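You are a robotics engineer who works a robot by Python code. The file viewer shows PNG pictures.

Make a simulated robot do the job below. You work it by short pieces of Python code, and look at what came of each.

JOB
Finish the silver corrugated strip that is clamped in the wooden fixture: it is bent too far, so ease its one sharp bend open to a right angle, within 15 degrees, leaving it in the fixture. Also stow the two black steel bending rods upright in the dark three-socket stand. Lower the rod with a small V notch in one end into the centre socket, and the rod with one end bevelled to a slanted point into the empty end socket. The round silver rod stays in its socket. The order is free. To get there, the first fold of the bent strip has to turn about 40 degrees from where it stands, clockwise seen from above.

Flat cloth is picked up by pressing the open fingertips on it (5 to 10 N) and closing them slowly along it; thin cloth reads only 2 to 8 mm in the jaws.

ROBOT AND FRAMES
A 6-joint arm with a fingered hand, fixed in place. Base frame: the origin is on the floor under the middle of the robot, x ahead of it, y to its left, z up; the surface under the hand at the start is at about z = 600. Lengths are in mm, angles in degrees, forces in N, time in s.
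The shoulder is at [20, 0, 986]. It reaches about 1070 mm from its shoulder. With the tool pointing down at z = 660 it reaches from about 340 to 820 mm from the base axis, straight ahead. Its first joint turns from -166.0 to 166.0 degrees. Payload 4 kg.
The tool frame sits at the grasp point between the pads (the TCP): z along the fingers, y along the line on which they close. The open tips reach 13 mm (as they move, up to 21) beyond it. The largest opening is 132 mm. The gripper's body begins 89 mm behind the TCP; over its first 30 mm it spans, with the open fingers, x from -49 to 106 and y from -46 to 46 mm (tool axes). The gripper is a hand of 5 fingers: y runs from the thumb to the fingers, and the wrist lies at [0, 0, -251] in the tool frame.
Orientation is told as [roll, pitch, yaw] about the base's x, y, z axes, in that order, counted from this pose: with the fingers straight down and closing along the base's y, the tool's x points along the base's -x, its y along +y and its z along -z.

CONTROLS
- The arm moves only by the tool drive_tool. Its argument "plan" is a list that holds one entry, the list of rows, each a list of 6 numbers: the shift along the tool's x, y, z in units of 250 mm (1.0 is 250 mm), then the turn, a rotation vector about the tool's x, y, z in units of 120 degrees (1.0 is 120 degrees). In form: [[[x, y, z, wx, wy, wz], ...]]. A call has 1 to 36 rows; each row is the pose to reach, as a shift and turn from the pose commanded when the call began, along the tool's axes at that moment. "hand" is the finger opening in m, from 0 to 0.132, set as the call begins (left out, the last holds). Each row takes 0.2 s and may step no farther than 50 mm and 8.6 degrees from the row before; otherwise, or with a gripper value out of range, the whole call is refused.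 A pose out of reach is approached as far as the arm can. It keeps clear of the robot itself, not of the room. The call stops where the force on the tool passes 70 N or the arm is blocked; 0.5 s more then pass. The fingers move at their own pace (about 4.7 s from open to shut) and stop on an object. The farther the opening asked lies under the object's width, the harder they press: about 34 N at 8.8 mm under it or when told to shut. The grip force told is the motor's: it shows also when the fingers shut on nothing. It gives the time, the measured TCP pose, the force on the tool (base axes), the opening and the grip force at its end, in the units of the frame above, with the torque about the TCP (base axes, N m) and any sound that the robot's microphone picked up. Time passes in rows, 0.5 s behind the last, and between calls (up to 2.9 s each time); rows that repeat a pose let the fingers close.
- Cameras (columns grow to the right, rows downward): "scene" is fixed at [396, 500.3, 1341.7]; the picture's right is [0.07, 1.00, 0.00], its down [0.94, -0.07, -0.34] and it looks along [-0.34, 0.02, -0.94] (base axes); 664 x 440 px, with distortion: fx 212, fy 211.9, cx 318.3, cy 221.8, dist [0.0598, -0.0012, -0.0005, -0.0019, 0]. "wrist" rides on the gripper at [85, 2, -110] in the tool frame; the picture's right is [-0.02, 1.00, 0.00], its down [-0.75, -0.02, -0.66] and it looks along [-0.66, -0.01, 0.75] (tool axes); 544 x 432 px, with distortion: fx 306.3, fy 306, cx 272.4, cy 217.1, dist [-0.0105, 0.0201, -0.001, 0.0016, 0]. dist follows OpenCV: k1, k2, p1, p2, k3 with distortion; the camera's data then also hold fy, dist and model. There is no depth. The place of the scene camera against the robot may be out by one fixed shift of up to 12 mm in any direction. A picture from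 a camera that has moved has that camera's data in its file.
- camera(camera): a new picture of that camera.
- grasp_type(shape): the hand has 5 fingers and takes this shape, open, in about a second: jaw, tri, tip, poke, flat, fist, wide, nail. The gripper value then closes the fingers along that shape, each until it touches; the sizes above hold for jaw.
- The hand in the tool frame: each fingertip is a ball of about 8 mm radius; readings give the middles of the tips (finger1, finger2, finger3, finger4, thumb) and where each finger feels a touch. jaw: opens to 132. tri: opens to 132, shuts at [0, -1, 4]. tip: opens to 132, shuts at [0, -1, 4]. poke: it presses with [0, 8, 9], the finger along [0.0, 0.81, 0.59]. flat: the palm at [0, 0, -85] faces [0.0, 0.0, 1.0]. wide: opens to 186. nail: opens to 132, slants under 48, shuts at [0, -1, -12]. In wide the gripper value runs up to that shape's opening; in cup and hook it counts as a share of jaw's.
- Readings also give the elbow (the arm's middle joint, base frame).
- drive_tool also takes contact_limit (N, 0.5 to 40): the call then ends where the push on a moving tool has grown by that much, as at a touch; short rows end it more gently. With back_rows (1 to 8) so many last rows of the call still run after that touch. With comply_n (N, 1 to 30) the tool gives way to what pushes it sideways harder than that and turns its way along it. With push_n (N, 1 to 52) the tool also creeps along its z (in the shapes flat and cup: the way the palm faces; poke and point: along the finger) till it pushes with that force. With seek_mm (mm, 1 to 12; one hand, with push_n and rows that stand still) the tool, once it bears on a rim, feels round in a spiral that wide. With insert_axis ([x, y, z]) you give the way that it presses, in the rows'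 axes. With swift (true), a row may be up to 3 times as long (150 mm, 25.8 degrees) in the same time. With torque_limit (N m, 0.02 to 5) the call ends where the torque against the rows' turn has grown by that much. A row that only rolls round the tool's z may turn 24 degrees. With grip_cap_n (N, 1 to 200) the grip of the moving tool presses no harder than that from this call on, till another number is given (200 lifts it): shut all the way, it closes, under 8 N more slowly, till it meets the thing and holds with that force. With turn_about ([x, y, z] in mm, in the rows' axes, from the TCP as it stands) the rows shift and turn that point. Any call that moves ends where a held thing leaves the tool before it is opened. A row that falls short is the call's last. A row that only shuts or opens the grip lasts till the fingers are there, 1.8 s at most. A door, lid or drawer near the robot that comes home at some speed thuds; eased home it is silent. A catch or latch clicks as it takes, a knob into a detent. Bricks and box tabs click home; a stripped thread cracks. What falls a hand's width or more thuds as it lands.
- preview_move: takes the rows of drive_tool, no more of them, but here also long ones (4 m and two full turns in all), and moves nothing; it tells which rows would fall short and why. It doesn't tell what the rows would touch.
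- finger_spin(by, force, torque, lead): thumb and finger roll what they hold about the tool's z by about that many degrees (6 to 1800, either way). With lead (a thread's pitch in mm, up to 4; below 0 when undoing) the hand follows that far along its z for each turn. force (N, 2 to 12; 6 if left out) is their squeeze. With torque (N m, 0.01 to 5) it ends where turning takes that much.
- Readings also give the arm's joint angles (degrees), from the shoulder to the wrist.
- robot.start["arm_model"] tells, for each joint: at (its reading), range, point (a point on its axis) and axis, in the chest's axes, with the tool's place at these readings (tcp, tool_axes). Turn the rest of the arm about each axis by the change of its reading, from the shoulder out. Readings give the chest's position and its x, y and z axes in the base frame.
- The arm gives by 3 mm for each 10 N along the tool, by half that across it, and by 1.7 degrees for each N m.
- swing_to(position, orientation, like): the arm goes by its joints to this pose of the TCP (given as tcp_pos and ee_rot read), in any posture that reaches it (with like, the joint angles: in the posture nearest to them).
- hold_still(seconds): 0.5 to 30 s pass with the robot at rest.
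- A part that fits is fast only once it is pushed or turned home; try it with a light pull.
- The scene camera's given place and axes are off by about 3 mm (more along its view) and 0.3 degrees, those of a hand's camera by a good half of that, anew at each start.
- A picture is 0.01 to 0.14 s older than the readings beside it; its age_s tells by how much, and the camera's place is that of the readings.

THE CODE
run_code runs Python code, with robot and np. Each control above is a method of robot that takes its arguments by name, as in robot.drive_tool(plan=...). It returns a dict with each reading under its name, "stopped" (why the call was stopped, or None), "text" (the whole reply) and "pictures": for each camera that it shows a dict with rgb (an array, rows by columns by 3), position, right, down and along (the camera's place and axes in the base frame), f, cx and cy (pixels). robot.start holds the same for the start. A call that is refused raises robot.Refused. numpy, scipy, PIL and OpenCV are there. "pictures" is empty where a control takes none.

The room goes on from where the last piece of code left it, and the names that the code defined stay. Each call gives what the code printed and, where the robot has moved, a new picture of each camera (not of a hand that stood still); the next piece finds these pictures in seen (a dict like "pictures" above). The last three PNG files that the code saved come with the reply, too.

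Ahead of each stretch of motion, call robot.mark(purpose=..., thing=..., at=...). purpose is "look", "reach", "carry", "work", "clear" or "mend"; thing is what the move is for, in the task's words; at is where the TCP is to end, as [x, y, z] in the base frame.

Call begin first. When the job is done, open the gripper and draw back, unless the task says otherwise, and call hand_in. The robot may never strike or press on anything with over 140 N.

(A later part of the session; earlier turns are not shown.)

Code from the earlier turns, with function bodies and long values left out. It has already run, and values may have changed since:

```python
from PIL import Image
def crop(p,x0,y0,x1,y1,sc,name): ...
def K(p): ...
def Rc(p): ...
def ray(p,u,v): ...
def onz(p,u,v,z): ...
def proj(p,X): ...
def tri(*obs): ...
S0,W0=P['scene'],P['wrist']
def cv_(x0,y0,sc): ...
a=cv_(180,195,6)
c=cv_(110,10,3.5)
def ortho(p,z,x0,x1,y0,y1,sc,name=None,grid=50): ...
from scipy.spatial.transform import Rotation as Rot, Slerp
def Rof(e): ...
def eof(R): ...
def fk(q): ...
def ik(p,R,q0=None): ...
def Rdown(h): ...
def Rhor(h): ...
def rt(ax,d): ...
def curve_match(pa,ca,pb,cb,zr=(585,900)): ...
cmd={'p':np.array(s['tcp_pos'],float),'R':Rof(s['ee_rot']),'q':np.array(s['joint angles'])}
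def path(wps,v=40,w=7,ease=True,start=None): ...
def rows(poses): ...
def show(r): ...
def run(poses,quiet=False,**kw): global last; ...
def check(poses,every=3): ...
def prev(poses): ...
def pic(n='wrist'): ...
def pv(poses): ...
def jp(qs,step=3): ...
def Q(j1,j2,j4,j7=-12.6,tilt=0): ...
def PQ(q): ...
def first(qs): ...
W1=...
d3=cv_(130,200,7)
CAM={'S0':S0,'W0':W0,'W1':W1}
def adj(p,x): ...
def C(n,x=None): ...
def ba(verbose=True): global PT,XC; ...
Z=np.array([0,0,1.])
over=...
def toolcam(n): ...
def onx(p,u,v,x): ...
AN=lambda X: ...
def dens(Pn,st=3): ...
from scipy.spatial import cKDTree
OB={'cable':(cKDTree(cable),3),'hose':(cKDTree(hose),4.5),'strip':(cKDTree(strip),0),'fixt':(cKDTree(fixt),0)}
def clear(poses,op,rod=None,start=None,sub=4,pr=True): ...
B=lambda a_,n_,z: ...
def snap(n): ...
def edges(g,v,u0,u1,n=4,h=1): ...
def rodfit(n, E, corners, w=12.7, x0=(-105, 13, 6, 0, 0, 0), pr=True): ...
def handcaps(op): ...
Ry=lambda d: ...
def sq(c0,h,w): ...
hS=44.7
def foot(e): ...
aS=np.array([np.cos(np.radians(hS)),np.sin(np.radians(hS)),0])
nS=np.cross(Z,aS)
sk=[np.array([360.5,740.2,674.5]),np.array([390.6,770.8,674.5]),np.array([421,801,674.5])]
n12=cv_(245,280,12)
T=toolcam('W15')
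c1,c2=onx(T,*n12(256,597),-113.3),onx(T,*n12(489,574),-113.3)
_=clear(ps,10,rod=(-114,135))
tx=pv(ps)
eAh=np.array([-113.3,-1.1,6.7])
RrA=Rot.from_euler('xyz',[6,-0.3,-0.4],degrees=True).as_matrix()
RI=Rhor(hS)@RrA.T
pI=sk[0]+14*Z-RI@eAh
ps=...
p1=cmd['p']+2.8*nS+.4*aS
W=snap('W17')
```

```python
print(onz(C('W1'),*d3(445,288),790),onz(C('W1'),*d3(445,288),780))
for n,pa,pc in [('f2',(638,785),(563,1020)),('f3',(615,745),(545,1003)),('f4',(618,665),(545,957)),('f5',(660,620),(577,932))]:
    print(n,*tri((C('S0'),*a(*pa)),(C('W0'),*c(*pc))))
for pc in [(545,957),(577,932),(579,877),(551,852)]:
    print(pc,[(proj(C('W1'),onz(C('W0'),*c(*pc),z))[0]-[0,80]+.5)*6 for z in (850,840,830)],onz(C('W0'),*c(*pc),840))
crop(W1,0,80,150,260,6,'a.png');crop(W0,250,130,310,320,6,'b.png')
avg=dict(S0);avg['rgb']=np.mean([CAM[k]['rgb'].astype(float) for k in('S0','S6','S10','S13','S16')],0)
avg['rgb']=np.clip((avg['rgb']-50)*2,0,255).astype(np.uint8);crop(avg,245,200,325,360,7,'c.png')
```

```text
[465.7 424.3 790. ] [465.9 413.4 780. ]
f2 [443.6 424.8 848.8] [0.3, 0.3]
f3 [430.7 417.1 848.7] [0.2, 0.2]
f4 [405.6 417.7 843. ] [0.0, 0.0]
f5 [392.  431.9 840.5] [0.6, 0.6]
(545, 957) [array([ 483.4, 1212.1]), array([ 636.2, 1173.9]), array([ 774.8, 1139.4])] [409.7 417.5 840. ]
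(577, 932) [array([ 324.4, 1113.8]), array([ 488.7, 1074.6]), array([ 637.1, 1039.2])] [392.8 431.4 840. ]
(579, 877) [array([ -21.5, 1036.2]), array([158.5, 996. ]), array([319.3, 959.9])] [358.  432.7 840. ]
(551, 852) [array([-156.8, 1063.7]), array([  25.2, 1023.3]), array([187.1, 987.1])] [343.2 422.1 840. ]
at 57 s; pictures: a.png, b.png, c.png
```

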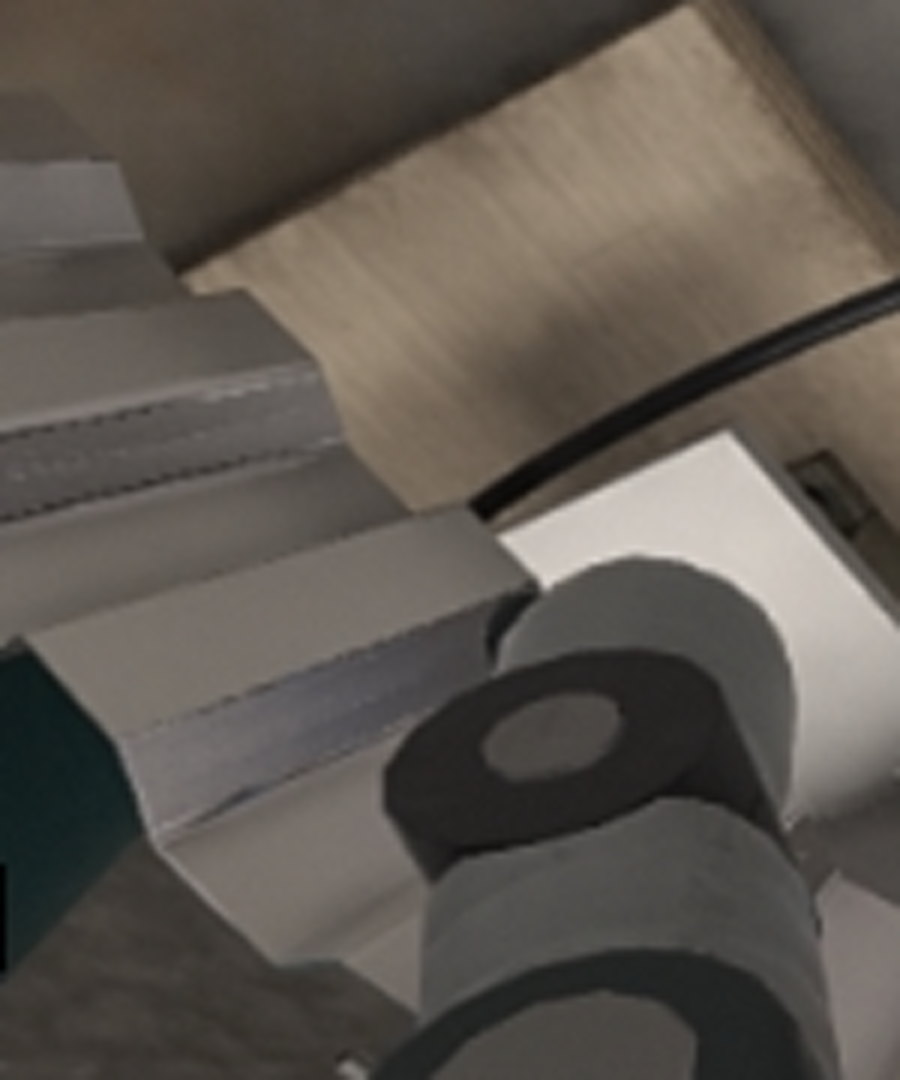

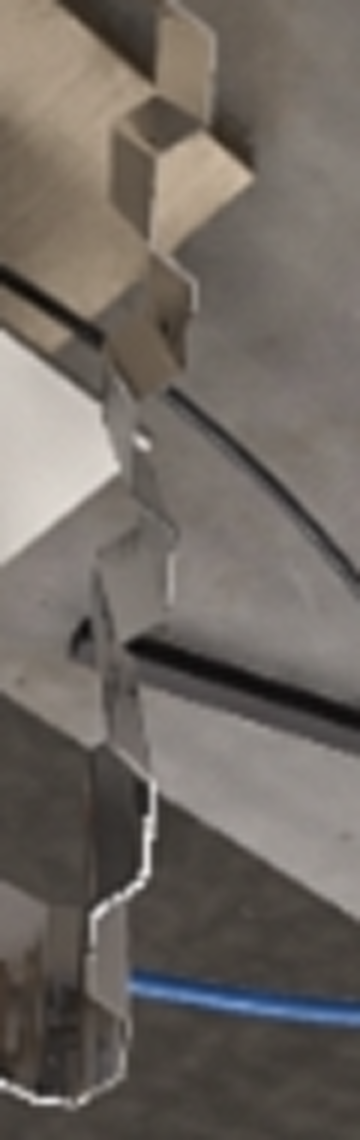

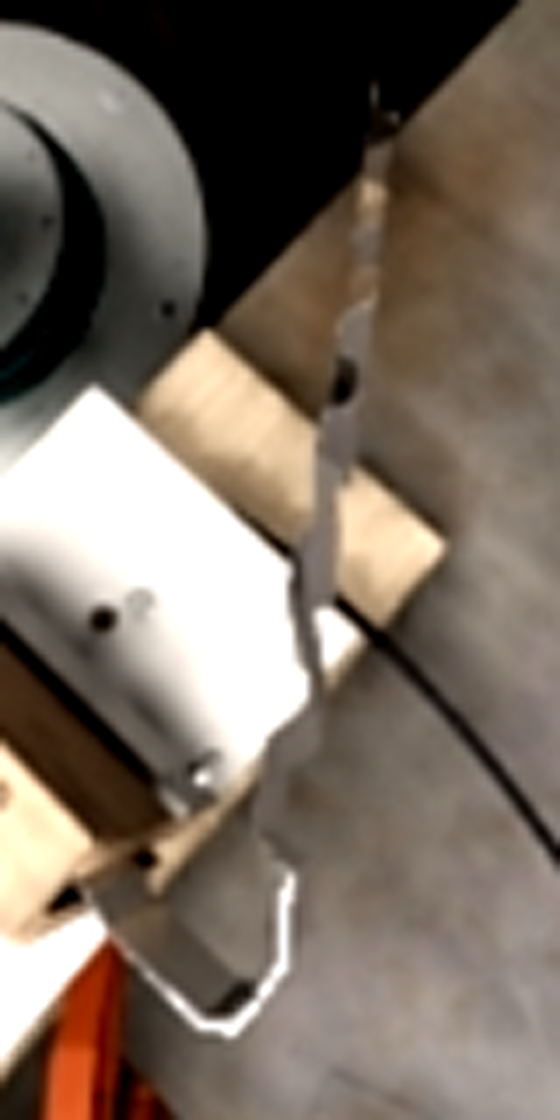

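```python
q6=cv_(0,80,6)
TOP=[tri((C('W0'),*c(*pc)),(C('W1'),*q6(*p1_))) for pc,p1_ in [((579,877),(340,960)),((551,852),(275,965)),((547,745),(157,850)),((590,735),(118,740))]]
for t in TOP: print(*t)
Hh=np.array([478,407,0.])
RS=Rdown(178)@rt('y',-20)
th_t=np.array([0,-35,2.6])
thumb=np.array([385.5,416.5,815]);pS=thumb-RS@th_t;print(pS,RS[:,2])
hovS=pS-55*RS[:,2]
OB['rodA']=(cKDTree(dens([sk[0],sk[0]+190*Z])),9)
top=[(445,369,850),(476,399,850),(478.6,409,850),(465,423,850),(443.6,424.8,849),(430.7,417,848),(405.6,417.7,843),(392,432,840),(370,433,830),(358,421,825),(335,423,812)]
OB['strip']=(cKDTree(np.vstack([dens([np.array(t)+d*np.array([max(0,440-t[0])/200,0,-1]) for t in top],3) for d in range(0,61,4)])),0)
OB['strip2']=(cKDTree(np.vstack([dens([(335+d*.5,432,812-d),(250+d*.5,440,770-d),(110+d*.5,448,680-d)],6) for d in range(0,61,10)])),8)
p0=cmd['p'].copy();zt=RI[:,2]*[1,1,0];back=p0-50*zt+20*Z
Rb=RI@rt('y',-7);sl=Slerp([0,1],Rot.from_matrix([Rb,RS]))
ps=path([(p0-22*zt+5*Z,RI),(back,Rb),((312,610,850),sl(.45).as_matrix()),(hovS-25*RS[:,2]+[0,20,0],sl(.92).as_matrix()),(hovS,RS)],v=26,w=7.6)
print(len(ps));_=clear(ps+[(pS,RS)],50);print(pv(ps))
```

```text
[371.3 432.3 828.9] [0.3, 0.3]
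[360.9 421.4 824. ] [0.1, 0.1]
[331.3 415.7 798.7] [6.6, 6.6]
[327.8 433.  796.7] [6.7, 6.7]
[385.8 451.5 817.4] [ 0.3 -0.  -0.9]
25
[346.5 731.6 728.1] {'cable': 180, 'hose': 281, 'strip': 184, 'fixt': 264, 'round': 81, 'stand': 26, 'rodB': 41, 'strip2': 56, 'rodA': 14} arm axis 126 [-85.1  83.4   0.   79.3  74.6 -41.2 157.3] 0
[333.5 721.3 732.8] {'cable': 179, 'hose': 288, 'strip': 185, 'fixt': 264, 'round': 92, 'stand': 30, 'rodB': 50, 'strip2': 47, 'rodA': 17} arm axis 121 [-86.4  82.5   0.   82.7  77.1 -40.6 160.9] 0
[315.1 708.  744.5] {'cable': 179, 'hose': 300, 'strip': 185, 'fixt': 266, 'round': 110, 'stand': 43, 'rodB': 66, 'strip2': 47, 'rodA': 27} arm axis 128 [-88.   76.3   0.   91.4  72.5 -37.7 160.1] 0
[313.5 690.6 762.5] {'cable': 174, 'hose': 307, 'strip': 165, 'fixt': 247, 'round': 128, 'stand': 67, 'rodB': 82, 'strip2': 52, 'rodA': 41} arm axis 130 [-86.9  70.    0.  100.2  67.3 -40.  154.6] 0
[313.  678.4 777.1] {'cable': 171, 'hose': 300, 'strip': 147, 'fixt': 224, 'round': 137, 'stand': 93, 'rodB': 91, 'strip2': 57, 'rodA': 52} arm axis 134 [-85.1  65.    0.  106.5  61.5 -43.7 145.2] 0
[312.7 669.1 789. ] {'cable': 171, 'hose': 295, 'strip': 135, 'fixt': 204, 'round': 142, 'stand': 113, 'rodB': 96, 'strip2': 64, 'rodA': 57} arm axis 140 [-82.9  60.5   0.  111.   54.4 -46.9 133.4] 0
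[312.5 661.  799.7] {'cable': 172, 'hose': 292, 'strip': 121, 'fixt': 187, 'round': 145, 'stand': 130, 'rodB': 99, 'strip2': 73, 'rodA': 60} arm axis 148 [-80.3  56.2   0.  114.5  45.4 -48.9 119.2] 0
[312.3 653.4 809.6] {'cable': 176, 'hose': 290, 'strip': 112, 'fixt': 174, 'round': 147, 'stand': 141, 'rodB': 102, 'strip2': 82, 'rodA': 63} arm axis 157 [-77.3  52.    0.  117.   34.9 -49.4 103.1] 0
[312.2 645.8 819. ] {'cable': 181, 'hose': 289, 'strip': 108, 'fixt': 166, 'round': 150, 'stand': 152, 'rodB': 104, 'strip2': 83, 'rodA': 65} arm axis 170 [-74.1  48.2   0.  118.8  24.3 -47.9  86.8] 0
[312.1 637.7 828. ] {'cable': 187, 'hose': 289, 'strip': 107, 'fixt': 162, 'round': 153, 'stand': 163, 'rodB': 107, 'strip2': 86, 'rodA': 68} arm axis 183 [-71.   44.8   0.  119.9  15.2 -44.6  71.8] 0
[312.  628.8 836.7] {'cable': 193, 'hose': 290, 'strip': 108, 'fixt': 162, 'round': 158, 'stand': 175, 'rodB': 111, 'strip2': 91, 'rodA': 71} arm axis 198 [-68.4  41.8   0.  120.5   8.3 -39.8  59.1] 0
[312.  618.2 845.1] {'cable': 198, 'hose': 291, 'strip': 112, 'fixt': 163, 'round': 164, 'stand': 187, 'rodB': 117, 'strip2': 94, 'rodA': 77} arm axis 213 [-66.3  39.    0.  120.8   3.7 -34.   48.5] 0
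[312.2 604.8 852.7] {'cable': 202, 'hose': 293, 'strip': 112, 'fixt': 166, 'round': 172, 'stand': 201, 'rodB': 126, 'strip2': 95, 'rodA': 86} arm axis 229 [-64.7  36.4   0.  120.8   1.1 -27.3  39.9] 0
[314.1 590.6 859.7] {'cable': 205, 'hose': 292, 'strip': 112, 'fixt': 164, 'round': 182, 'stand': 216, 'rodB': 136, 'strip2': 97, 'rodA': 96} arm axis 236 [-63.3  34.    0.  120.4  -0.5 -20.3  32.2] 0
[317.5 576.4 866. ] {'cable': 208, 'hose': 290, 'strip': 113, 'fixt': 159, 'round': 192, 'stand': 232, 'rodB': 146, 'strip2': 101, 'rodA': 107} arm axis 245 [-62.   32.    0.  119.5  -1.3 -13.1  24.9] 0
[321.9 562.1 871.9] {'cable': 211, 'hose': 286, 'strip': 111, 'fixt': 152, 'round': 203, 'stand': 247, 'rodB': 157, 'strip2': 93, 'rodA': 118} arm axis 255 [-61.   30.5   0.  118.3  -1.4  -6.   18. ] 0
[327.1 547.9 877.1] {'cable': 209, 'hose': 283, 'strip': 100, 'fixt': 146, 'round': 213, 'stand': 256, 'rodB': 168, 'strip2': 84, 'rodA': 130} arm axis 264 [-60.3  29.3   0.  116.8  -0.8   0.8  11.3] 0
[332.7 533.6 881.8] {'cable': 207, 'hose': 278, 'strip': 89, 'fixt': 143, 'round': 224, 'stand': 263, 'rodB': 179, 'strip2': 75, 'rodA': 142} arm axis 274 [-59.8  28.4   0.  115.3   0.4   7.3   4.7] 0
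[338.7 519.4 885.8] {'cable': 206, 'hose': 274, 'strip': 75, 'fixt': 136, 'round': 234, 'stand': 270, 'rodB': 191, 'strip2': 66, 'rodA': 154} arm axis 283 [-59.7  27.9   0.  113.7   2.4  13.3  -1.9] 0
[344.8 505.2 889. ] {'cable': 206, 'hose': 269, 'strip': 63, 'fixt': 122, 'round': 245, 'stand': 277, 'rodB': 201, 'strip2': 59, 'rodA': 165} arm axis 290 [-59.9  27.6   0.  112.2   5.   18.6  -8.7] 0
[350.9 491.1 891.4] {'cable': 206, 'hose': 264, 'strip': 53, 'fixt': 106, 'round': 255, 'stand': 285, 'rodB': 212, 'strip2': 56, 'rodA': 176} arm axis 296 [-60.4  27.7   0.  111.    8.3  23.1 -15.7] 0
[356.6 477.3 892.5] {'cable': 208, 'hose': 258, 'strip': 48, 'fixt': 91, 'round': 267, 'stand': 293, 'rodB': 224, 'strip2': 55, 'rodA': 189} arm axis 300 [-61.2  27.9   0.  110.   12.2  26.7 -22.8] 0
[361.8 464.2 887.1] {'cable': 208, 'hose': 249, 'strip': 42, 'fixt': 76, 'round': 278, 'stand': 300, 'rodB': 236, 'strip2': 56, 'rodA': 201} arm axis 297 [-62.3  28.9   0.  109.5  16.6  28.8 -29.9] 0
[365.3 456.2 875.2] {'cable': 194, 'hose': 238, 'strip': 33, 'fixt': 65, 'round': 287, 'stand': 301, 'rodB': 247, 'strip2': 50, 'rodA': 212} arm axis 288 [-63.   30.4   0.  109.6  19.4  28.9 -34.2] 0
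[367.  452.2 869.1] {'cable': 186, 'hose': 232, 'strip': 29, 'fixt': 59, 'round': 290, 'stand': 300, 'rodB': 251, 'strip2': 48, 'rodA': 217} arm axis 283 [-63.4  31.2   0.  109.7  20.8  28.8 -36.4] 0
[385.8 451.5 817.4] {'cable': 132, 'hose': 190, 'strip': 7, 'fixt': 42, 'round': 282, 'stand': 268, 'rodB': 246, 'strip2': 32, 'rodA': 214} arm axis 233 [-61.3  36.7   0.  109.8  19.4  23.  -36. ] 0
every row is in reach
at 57 s; pictures: scene, wrist
```

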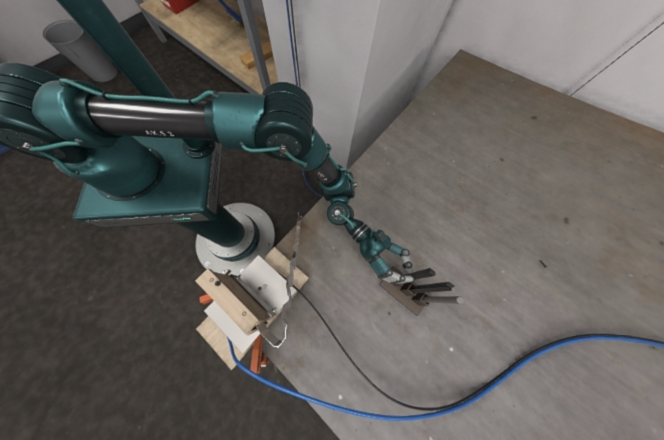

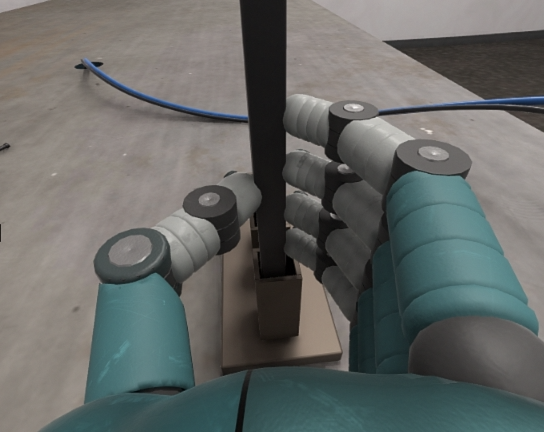

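```python
RS=Rdown(178)@rt('y',-23);thumb=np.array([391.5,417,813.5]);pS=thumb-RS@th_t;hovS=pS-58*RS[:,2];sl=Slerp([0,1],Rot.from_matrix([Rb,RS]))
robot.mark(purpose='clear',thing='rod with one end bevelled',at=[float(x) for x in back])
r=run([(cmd['p'],cmd['R'])],hand=0.05)
ps=path([(p0-22*zt+5*Z,RI),(back,Rb),((312,610,850),sl(.45).as_matrix()),(hovS-18*RS[:,2]+[0,22,0],sl(.92).as_matrix()),(hovS,RS)],v=26,w=7.6)
cl=clear(ps+[(pS,RS)],50,pr=False).min(0);tx=pv(ps);print(cl,tx)
if tx.startswith('every') and r['opening']>44 and cl.min()>2:
    robot.mark(purpose='reach',thing='silver corrugated strip',at=[float(x) for x in pS])
    r=run(ps);W=snap('W18');CAM['S18']=pic('scene')
    over(W,top,'a.png');crop(CAM['S18'],230,180,490,380,4,'c.png')
```

```text
{'stopped': None, 'time_s': 58.5, 'tcp_pos': [353.1, 737.0, 726.9], 'ee_rot': [-139.2, 89.7, 79.4], 'force': [-0.7, -0.1, 0.6], 'mean force': [-0.03, -0.06, -0.48], 'ft_torque': [0.0, 0.01, 0.0], 'opening': 49.6, 'gripper_force': 0.1, 'shape': 'jaw', 'fingertips': [[35.0, 33.2, 5.1], [12.2, 32.8, 5.2], [-11.5, 32.9, 5.3], [-35.6, 33.2, 5.1], [-0.3, -34.6, 3.4]], 'joint angles': [-84.4, 83.7, 0.0, 77.5, 72.9, -41.3, 155.0], 'elbow': [63.4, 454.4, 996.0], "joints allow a turn about the tool's z of": [10.0, -320.0]}
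aim [353.2 737.  726.7] [-135.3   89.7   83.2]
[126.5 186.1   5.9  40.1  81.5  25.7  40.9  36.4  13.7] every row is in reach
{'stopped': None, 'time_s': 63.9, 'tcp_pos': [370.4, 451.6, 866.3], 'ee_rot': [0.0, -23.1, -1.8], 'force': [0.4, 0.5, -0.5], 'ft_torque': [-0.01, -0.05, 0.0], 'opening': 50.2, 'gripper_force': 0.1, 'shape': 'jaw', 'fingertips': [[35.0, 33.2, 5.1], [12.2, 32.8, 5.2], [-12.0, 32.8, 5.5], [-35.6, 33.2, 5.1], [-0.3, -34.6, 3.4]], 'joint angles': [-64.8, 31.6, 0.0, 110.7, 23.7, 26.1, -36.1], 'elbow': [134.5, 249.0, 1354.5], "joints allow a turn about the tool's z of": [200.0, -130.0]}
aim [369.1 452.8 869.3] [  0. -23.  -2.]
at 64 s; pictures: scene, wrist, a.png, c.png
```

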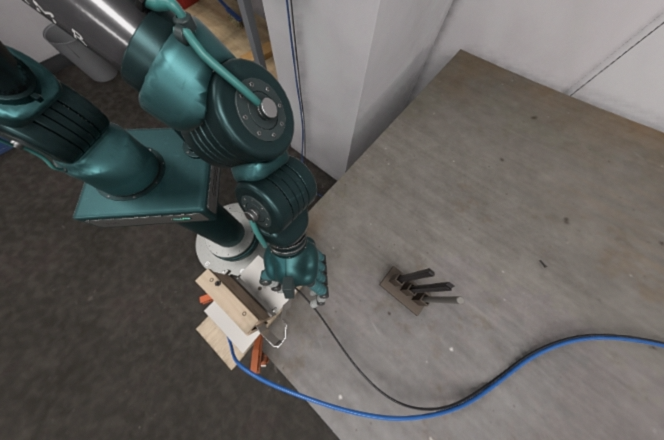

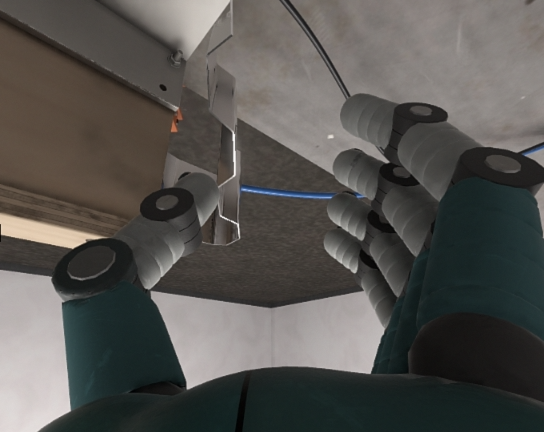

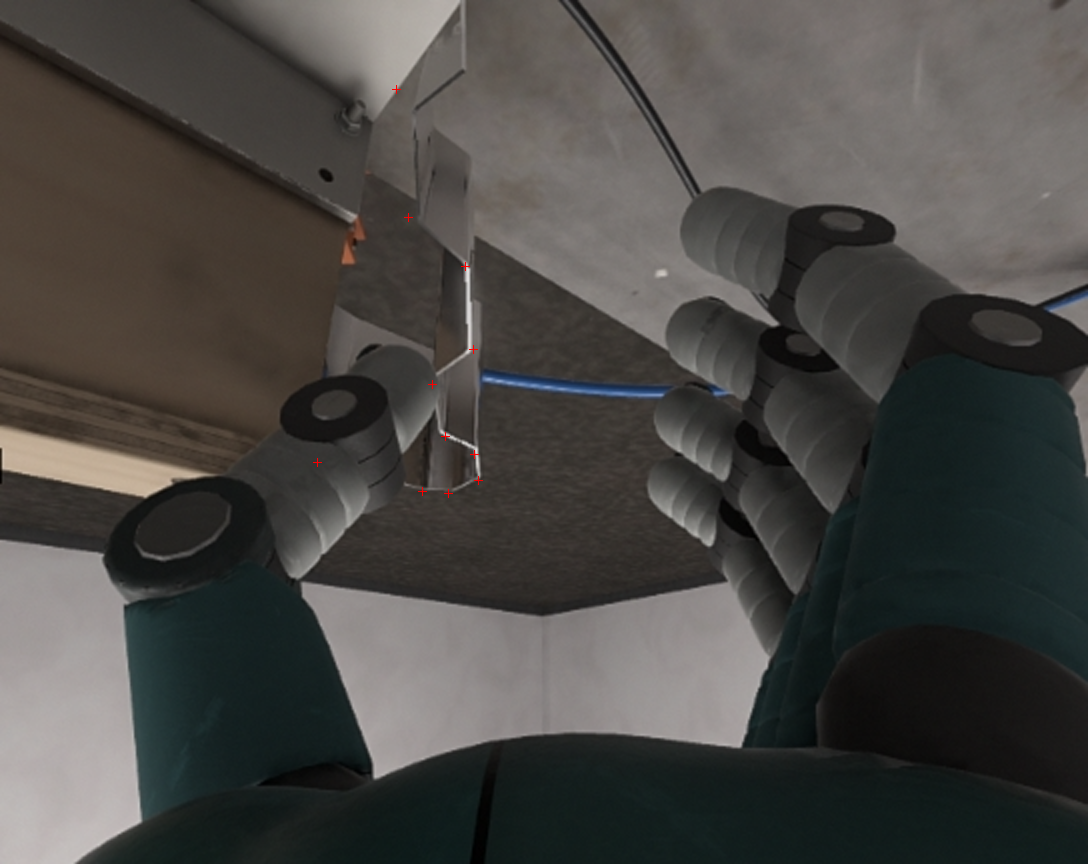

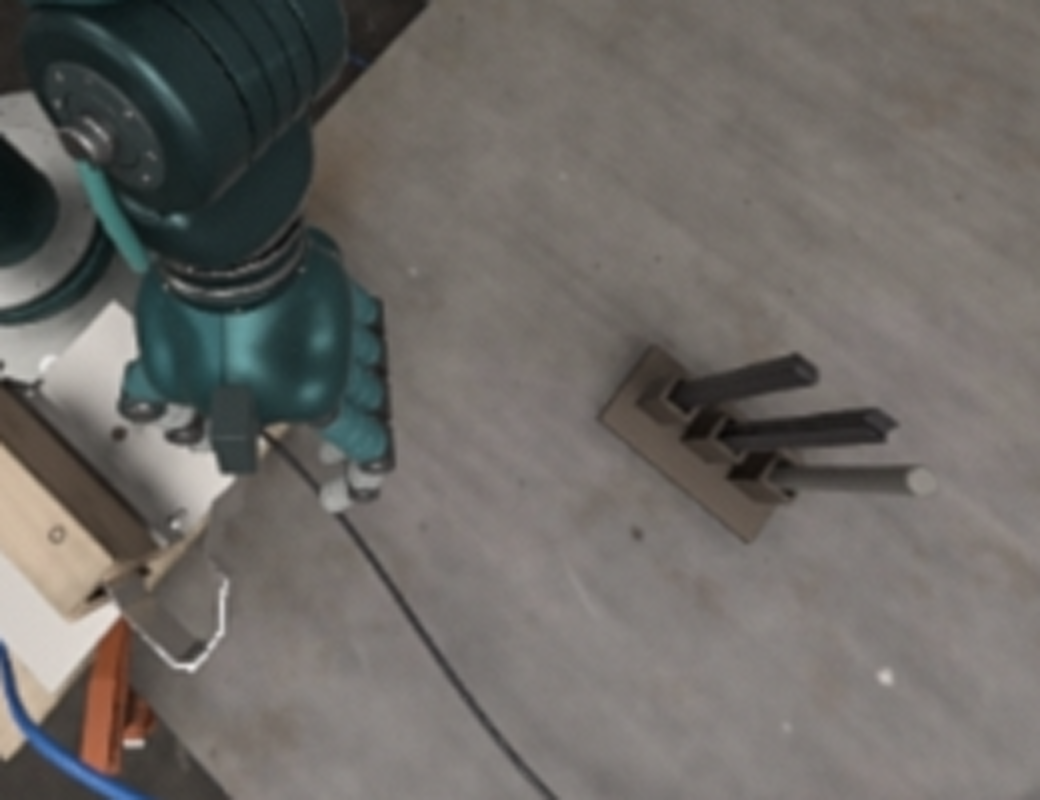

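```python
r=run(path([(pS,RS)],v=16))
W=snap('W19');crop(W,100,0,400,360,3,'a.png')
def arc(t): 
    Rz=rt('z',-t);return (Hh+Rz@(pS-Hh),Rz@RS)
print(pv([arc(t) for t in range(3,66,3)]))
if not r['stopped'] and np.linalg.norm(r['force'])<4:
    robot.mark(purpose='work',thing='silver corrugated strip',at=[float(x) for x in arc(48)[0]])
    r=run([arc(t) for t in (1,2.3,3.6,5,6.5,8.3,10.3,12.3,14.3,16.3,18.3,20.3,22,23.3,24)],contact_limit=20)
    W=snap('W20');CAM['S20']=pic('scene');crop(W,100,0,400,360,3,'b.png')
    Image.fromarray(np.hstack([ortho(C(k),849,370,510,340,480,4,grid=20) for k in('S18','S20')])).save('c.png')
```

```text
{'stopped': None, 'time_s': 65.5, 'tcp_pos': [390.4, 451.4, 815.5], 'ee_rot': [-0.1, -23.1, -1.9], 'force': [0.8, -0.1, -0.1], 'ft_torque': [0.0, 0.03, -0.03], 'opening': 50.2, 'gripper_force': 0.0, 'shape': 'jaw', 'fingertips': [[35.0, 33.2, 5.1], [12.2, 32.8, 5.2], [-12.0, 32.8, 5.5], [-35.6, 33.2, 5.1], [-0.3, -34.6, 3.4]], 'joint angles': [-62.5, 37.3, 0.0, 110.6, 22.2, 20.2, -35.6], 'elbow': [164.0, 273.3, 1321.6], "joints allow a turn about the tool's z of": [200.0, -130.0]}
aim [391.7 452.  815.9] [  0. -23.  -2.]
every row is in reach
{'stopped': None, 'time_s': 68.8, 'tcp_pos': [415.8, 479.2, 814.0], 'ee_rot': [0.0, -22.8, -26.2], 'force': [-3.2, -6.2, 0.6], 'ft_torque': [-0.04, 0.01, 0.0], 'opening': 49.3, 'gripper_force': 0.2, 'shape': 'jaw', 'fingertips': [[35.0, 33.2, 5.1], [12.2, 32.8, 5.2], [-12.0, 32.8, 5.5], [-35.6, 33.2, 5.1], [-0.2, -34.5, 3.1]], 'touch': [None, None, None, None, [-0.1, -27.2, 2.7]], 'joint angles': [-63.3, 44.6, 0.0, 94.3, 29.1, 37.2, -19.2], 'elbow': [178.3, 310.7, 1280.3], "joints allow a turn about the tool's z of": [190.0, -150.0]}
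aim [417.5 483.2 815.9] [  0. -23. -26.]
at 69 s; pictures: scene, wrist, a.png, b.png, c.png
```

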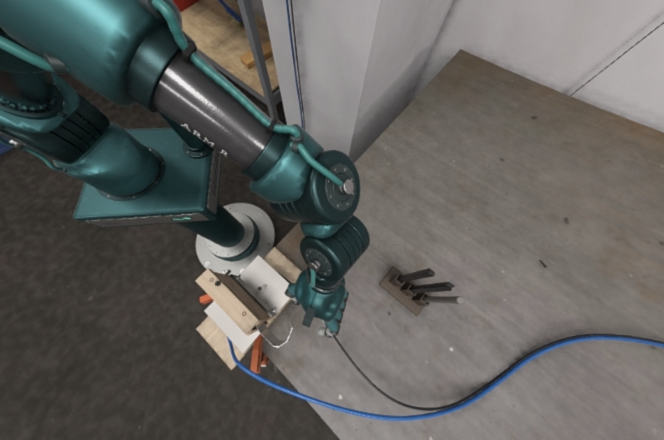

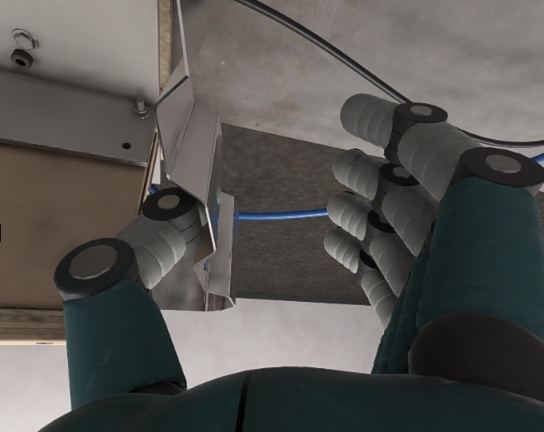

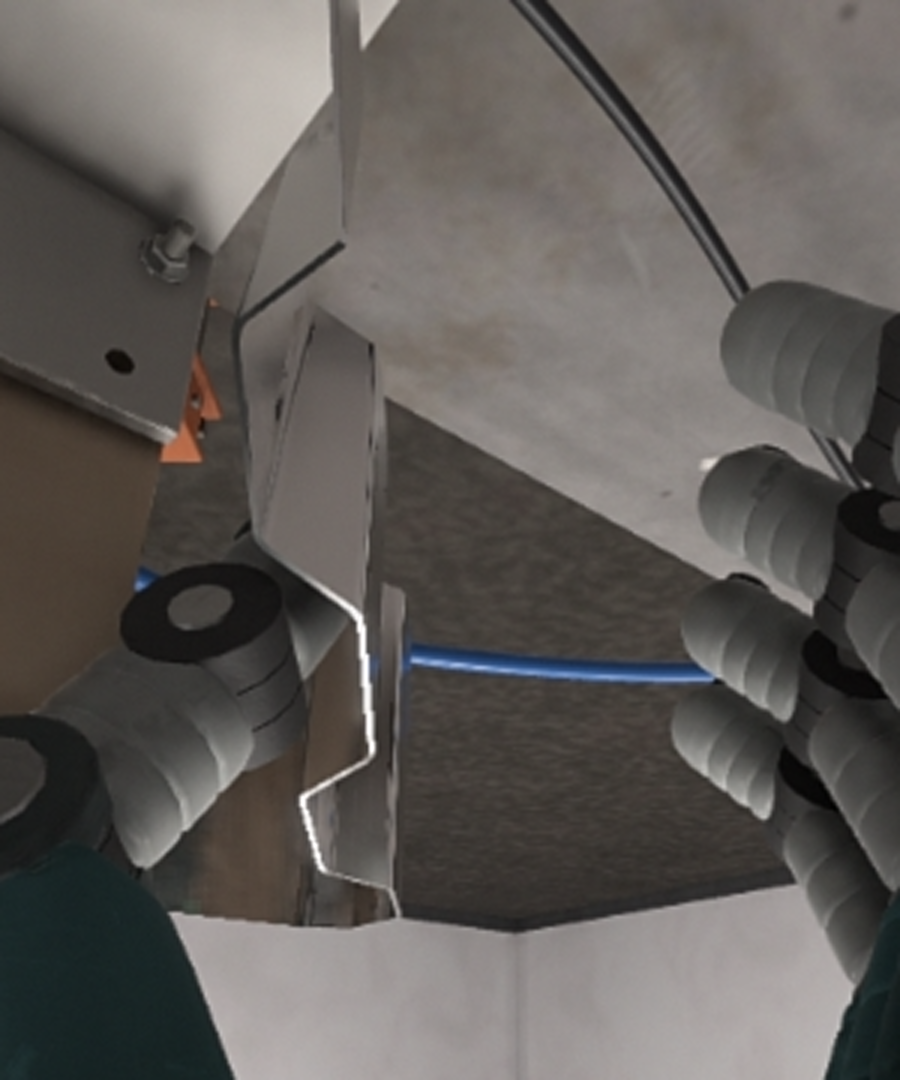

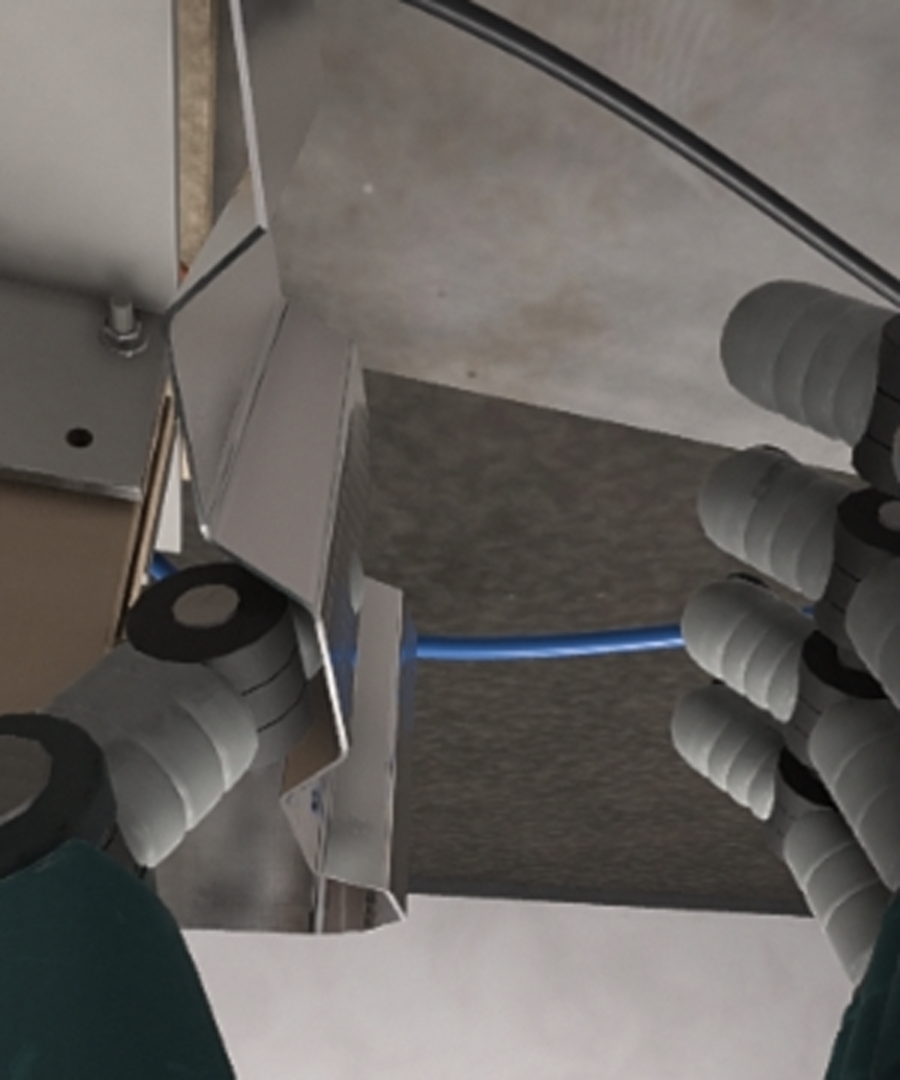

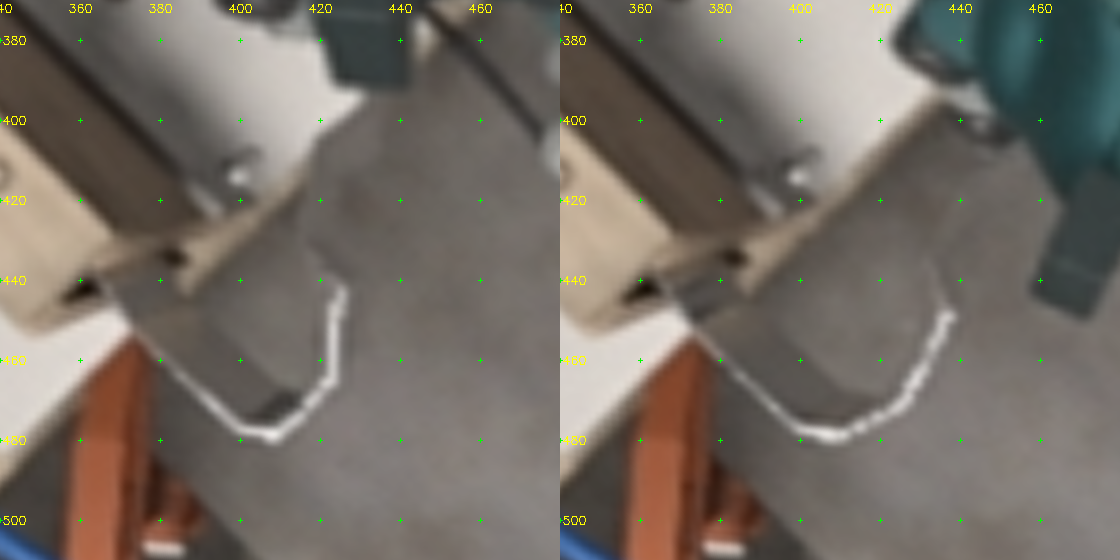

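```python
u3=cv_(100,0,3)
def hd(X,O=np.array([478.6,409,0])): return round(float(np.degrees(np.arctan2(X[1]-O[1],X[0]-O[0]))),1)
for n,pts in [('W19',[(390,888),(323,872),(303,798),(373,753),(358,617)]),('W20',[(388,891),(318,874),(283,798),(347,753),(317,617)])]:
    Xs=[onz(C(n),*u3(*uv),z) for uv,z in zip(pts,(849,848.5,844,839.5,829))];print(n,[x[:2] for x in Xs],[hd(x) for x in Xs])
r=run([arc(t) for t in (25,26.5,28.5,30.5,32.5,34.5,36.5,38.5,40.5,42.5,44.5,46.3,47.7,48.5)],contact_limit=15)
W=snap('W21');CAM['S21']=pic('scene');crop(W,100,0,400,360,3,'b.png')
Image.fromarray(np.hstack([ortho(C(k),849,390,530,350,490,4,grid=20) for k in('S18','S21')])).save('c.png')
```

```text
W19 [array([435.3, 425.9]), array([423.7, 416.6]), array([396. , 420.2]), array([390.3, 431.1]), array([370. , 432.6])] [158.7, 172.1, 172.3, 165.9, 167.7]
W20 [array([447.8, 436.9]), array([432.5, 433.2]), array([407.1, 446.6]), array([406.1, 458.2]), array([387.6, 466.4])] [137.8, 152.3, 152.2, 145.9, 147.7]
{'stopped': None, 'time_s': 71.9, 'tcp_pos': [453.4, 500.1, 815.1], 'ee_rot': [0.0, -23.0, -50.4], 'force': [-6.0, -3.4, -0.4], 'ft_torque': [0.0, 0.03, -0.03], 'opening': 49.8, 'gripper_force': 0.0, 'shape': 'jaw', 'fingertips': [[35.0, 33.2, 5.1], [12.2, 32.8, 5.2], [-12.0, 32.8, 5.5], [-35.6, 33.2, 5.1], [-0.3, -34.8, 3.0]], 'touch': [None, None, None, None, [0.4, -26.5, 3.0]], 'joint angles': [-61.7, 53.7, 0.0, 74.2, 39.1, 54.8, -9.7], 'elbow': [205.8, 345.5, 1219.8], "joints allow a turn about the tool's z of": [180.0, -160.0]}
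aim [454.5 501.5 815.9] [  0.  -23.  -50.5]
at 72 s; pictures: scene, wrist, b.png, c.png
```

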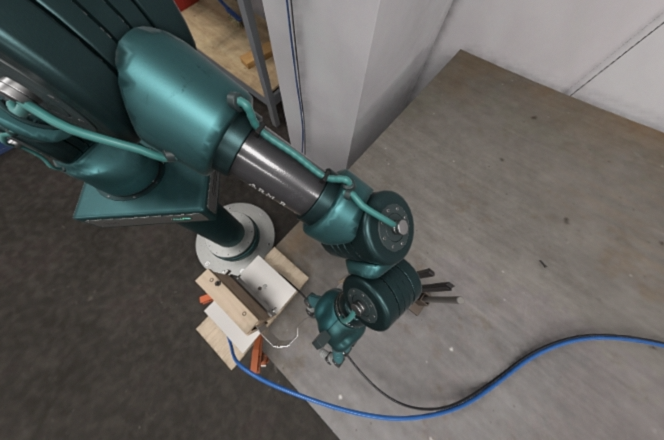

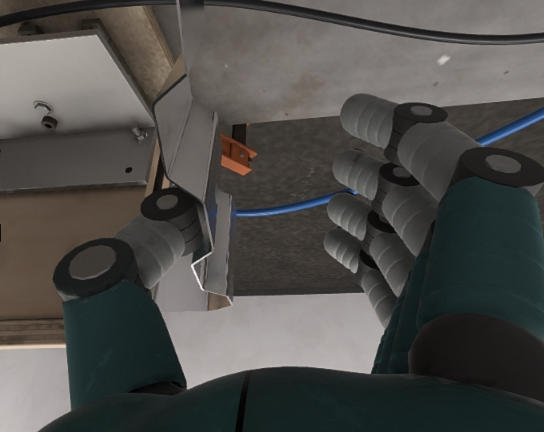

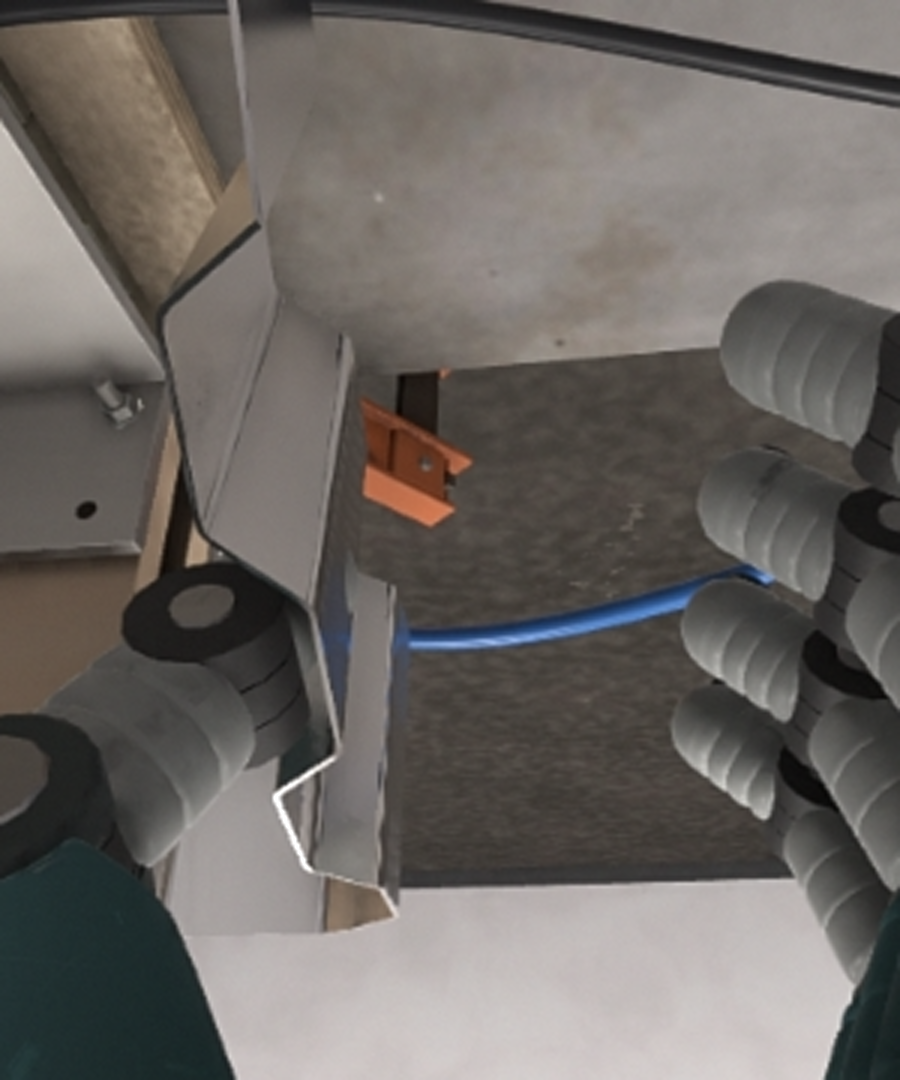

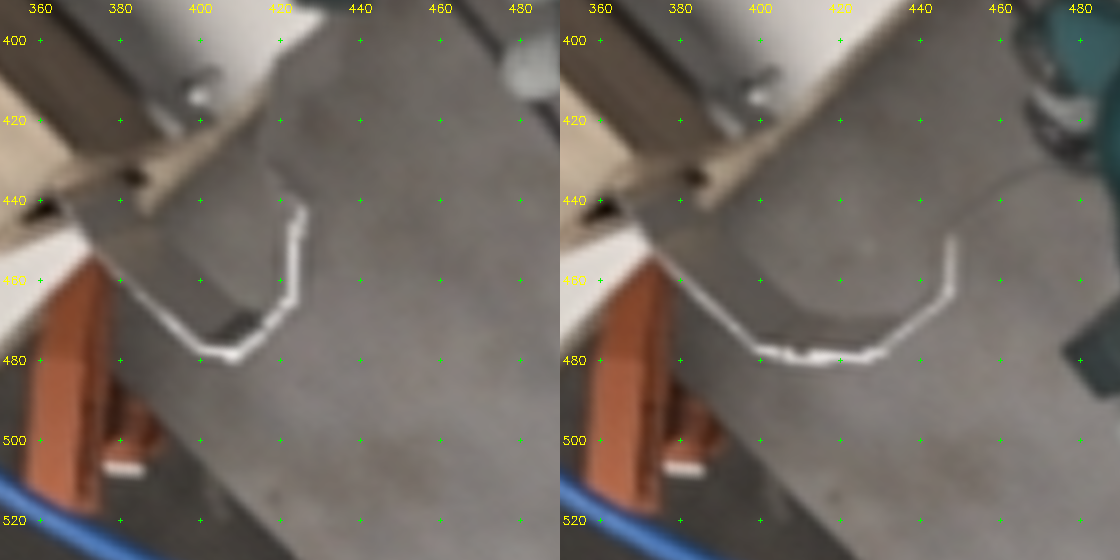

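```python
Xs=[onz(C('W21'),*u3(*uv),z) for uv,z in zip([(381,888),(309,869),(275,797),(337,753),(308,610)],(849,848.5,844,839.5,829))];print([hd(x) for x in Xs])
r=run([arc(t) for t in (47.3,45.5,43.5,41.8,41)])
W=snap('W22');CAM['S22']=pic('scene');crop(W,100,0,400,360,3,'b.png')
Image.fromarray(np.hstack([ortho(C(k),849,390,530,350,490,4,grid=20) for k in('S21','S22')])).save('c.png')
```

```text
[112.8, 127.4, 127.7, 121.4, 123.0]
{'stopped': None, 'time_s': 73.4, 'tcp_pos': [442.9, 496.6, 815.2], 'ee_rot': [0.2, -23.0, -43.0], 'force': [0.0, 0.8, 0.0], 'ft_torque': [-0.03, 0.0, 0.0], 'opening': 49.9, 'gripper_force': 0.2, 'shape': 'jaw', 'fingertips': [[35.0, 33.2, 5.1], [12.2, 32.8, 5.2], [-12.0, 32.8, 5.5], [-35.6, 33.2, 5.1], [-0.5, -33.9, 3.3]], 'joint angles': [-62.3, 50.8, 0.0, 80.4, 35.5, 49.4, -12.0], 'elbow': [196.1, 334.7, 1240.5], "joints allow a turn about the tool's z of": [180.0, -160.0]}
aim [442.4 497.6 815.9] [ -0. -23. -43.]
at 73 s; pictures: scene, wrist, b.png, c.png
```

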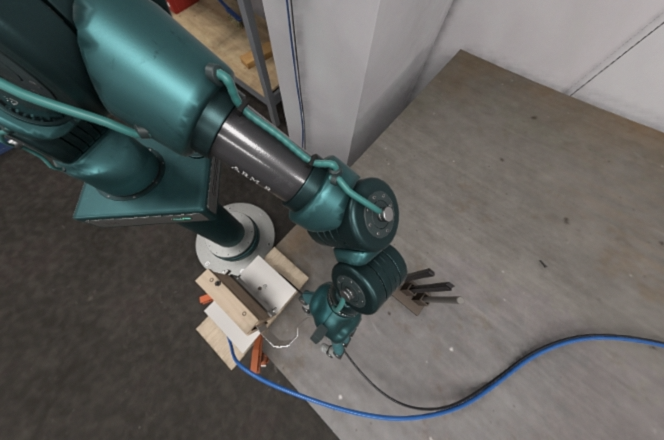

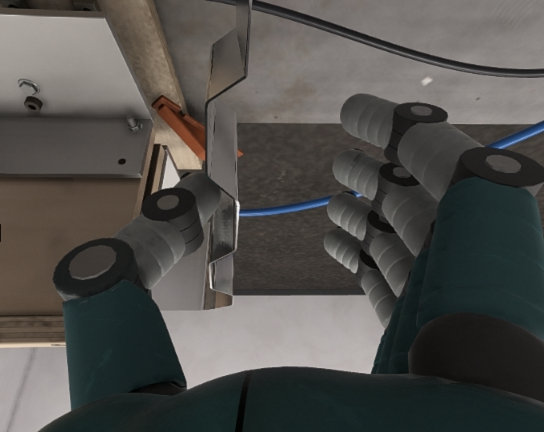

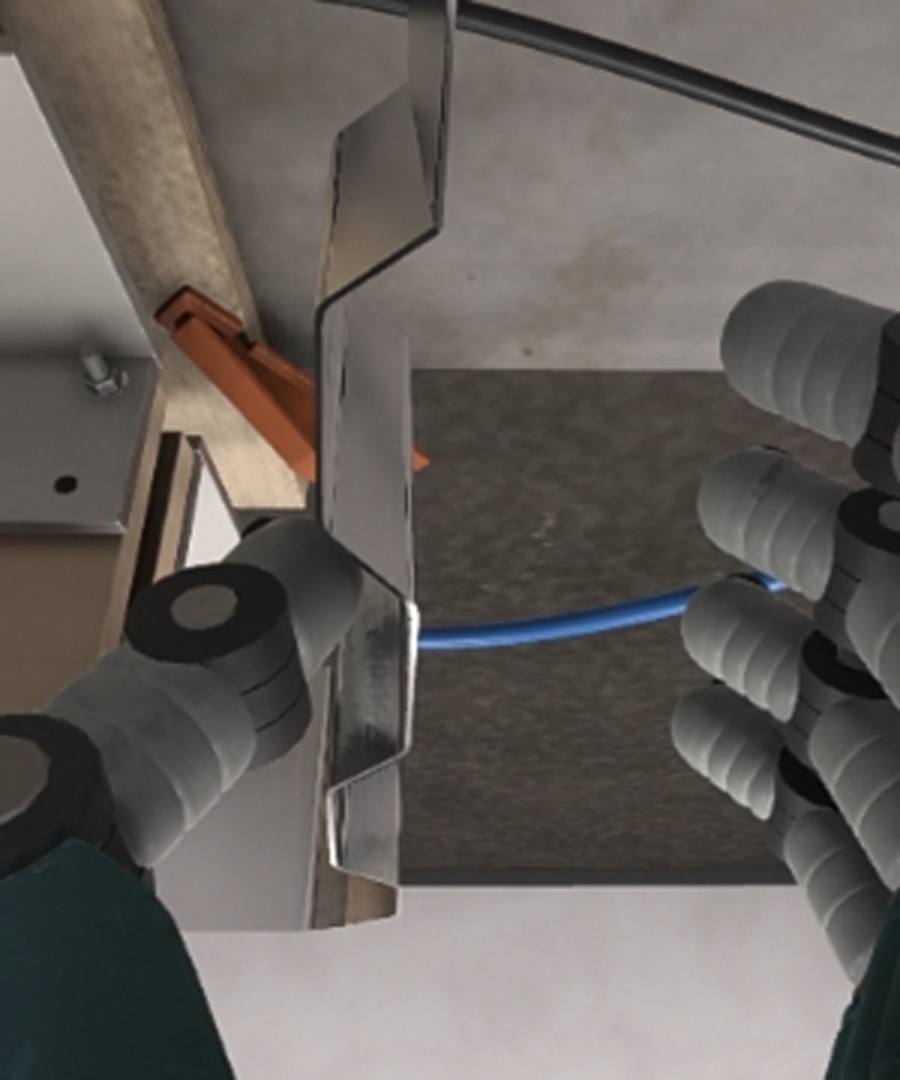

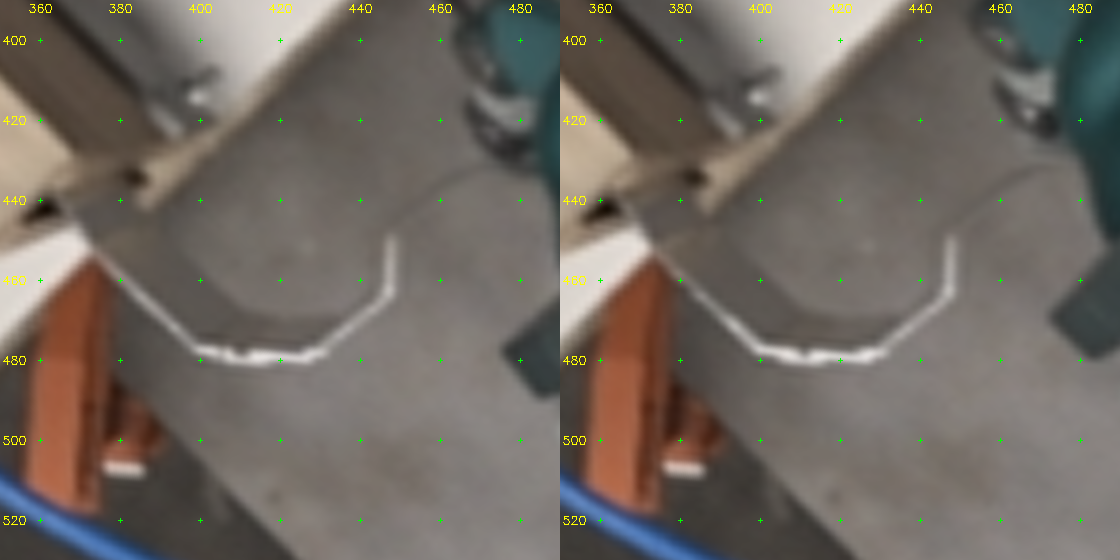

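```python
Rn=cmd['R'];pe=cmd['p']-110*Rn[:,2]
ps=path([(pe,Rn)],v=20);tx=pv(ps);print(tx)
robot.mark(purpose='clear',thing='silver corrugated strip',at=[float(x) for x in pe])
if tx.startswith('every'):
    r=run(ps,hand=0.09)
W=snap('W23');CAM['S23']=pic('scene');crop(W,0,0,544,432,2,'a.png')
Image.fromarray(np.hstack([ortho(C(k),849,390,530,350,490,4,grid=20) for k in('W23','S23')])).save('b.png');crop(CAM['S23'],180,170,490,400,3.4,'c.png')
Xs=[onz(C('W22'),*u3(*uv),z) for uv,z in zip([(397,886),(333,865),(330,793),(406,751),(411,606)],(849,848.5,844,839.5,829))];print([hd(x) for x in Xs],'line of outer folds',hd(Xs[4],Xs[0]),'inner',hd(Xs[2],Xs[1]))
```

```text
every row is in reach
{'stopped': None, 'time_s': 75.4, 'tcp_pos': [410.8, 525.6, 915.7], 'ee_rot': [0.1, -23.0, -43.1], 'force': [0.7, -0.2, -0.7], 'ft_torque': [-0.02, 0.0, 0.01], 'opening': 85.8, 'gripper_force': 0.2, 'shape': 'jaw', 'fingertips': [[34.8, 53.7, 5.8], [12.9, 54.4, 5.7], [-12.3, 51.8, 5.3], [-34.7, 53.7, 4.8], [-0.1, -55.0, 3.4]], 'joint angles': [-67.3, 47.2, 0.0, 70.5, 49.8, 61.3, -24.3], 'elbow': [159.1, 333.6, 1264.7], "joints allow a turn about the tool's z of": [190.0, -140.0]}
aim [411.  526.9 917.1] [ -0. -23. -43.]
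[112.3, 126.7, 126.9, 120.3, 122.1] line of outer folds 128.5 inner 127.3
at 75 s; pictures: scene, wrist, a.png, b.png, c.png
```

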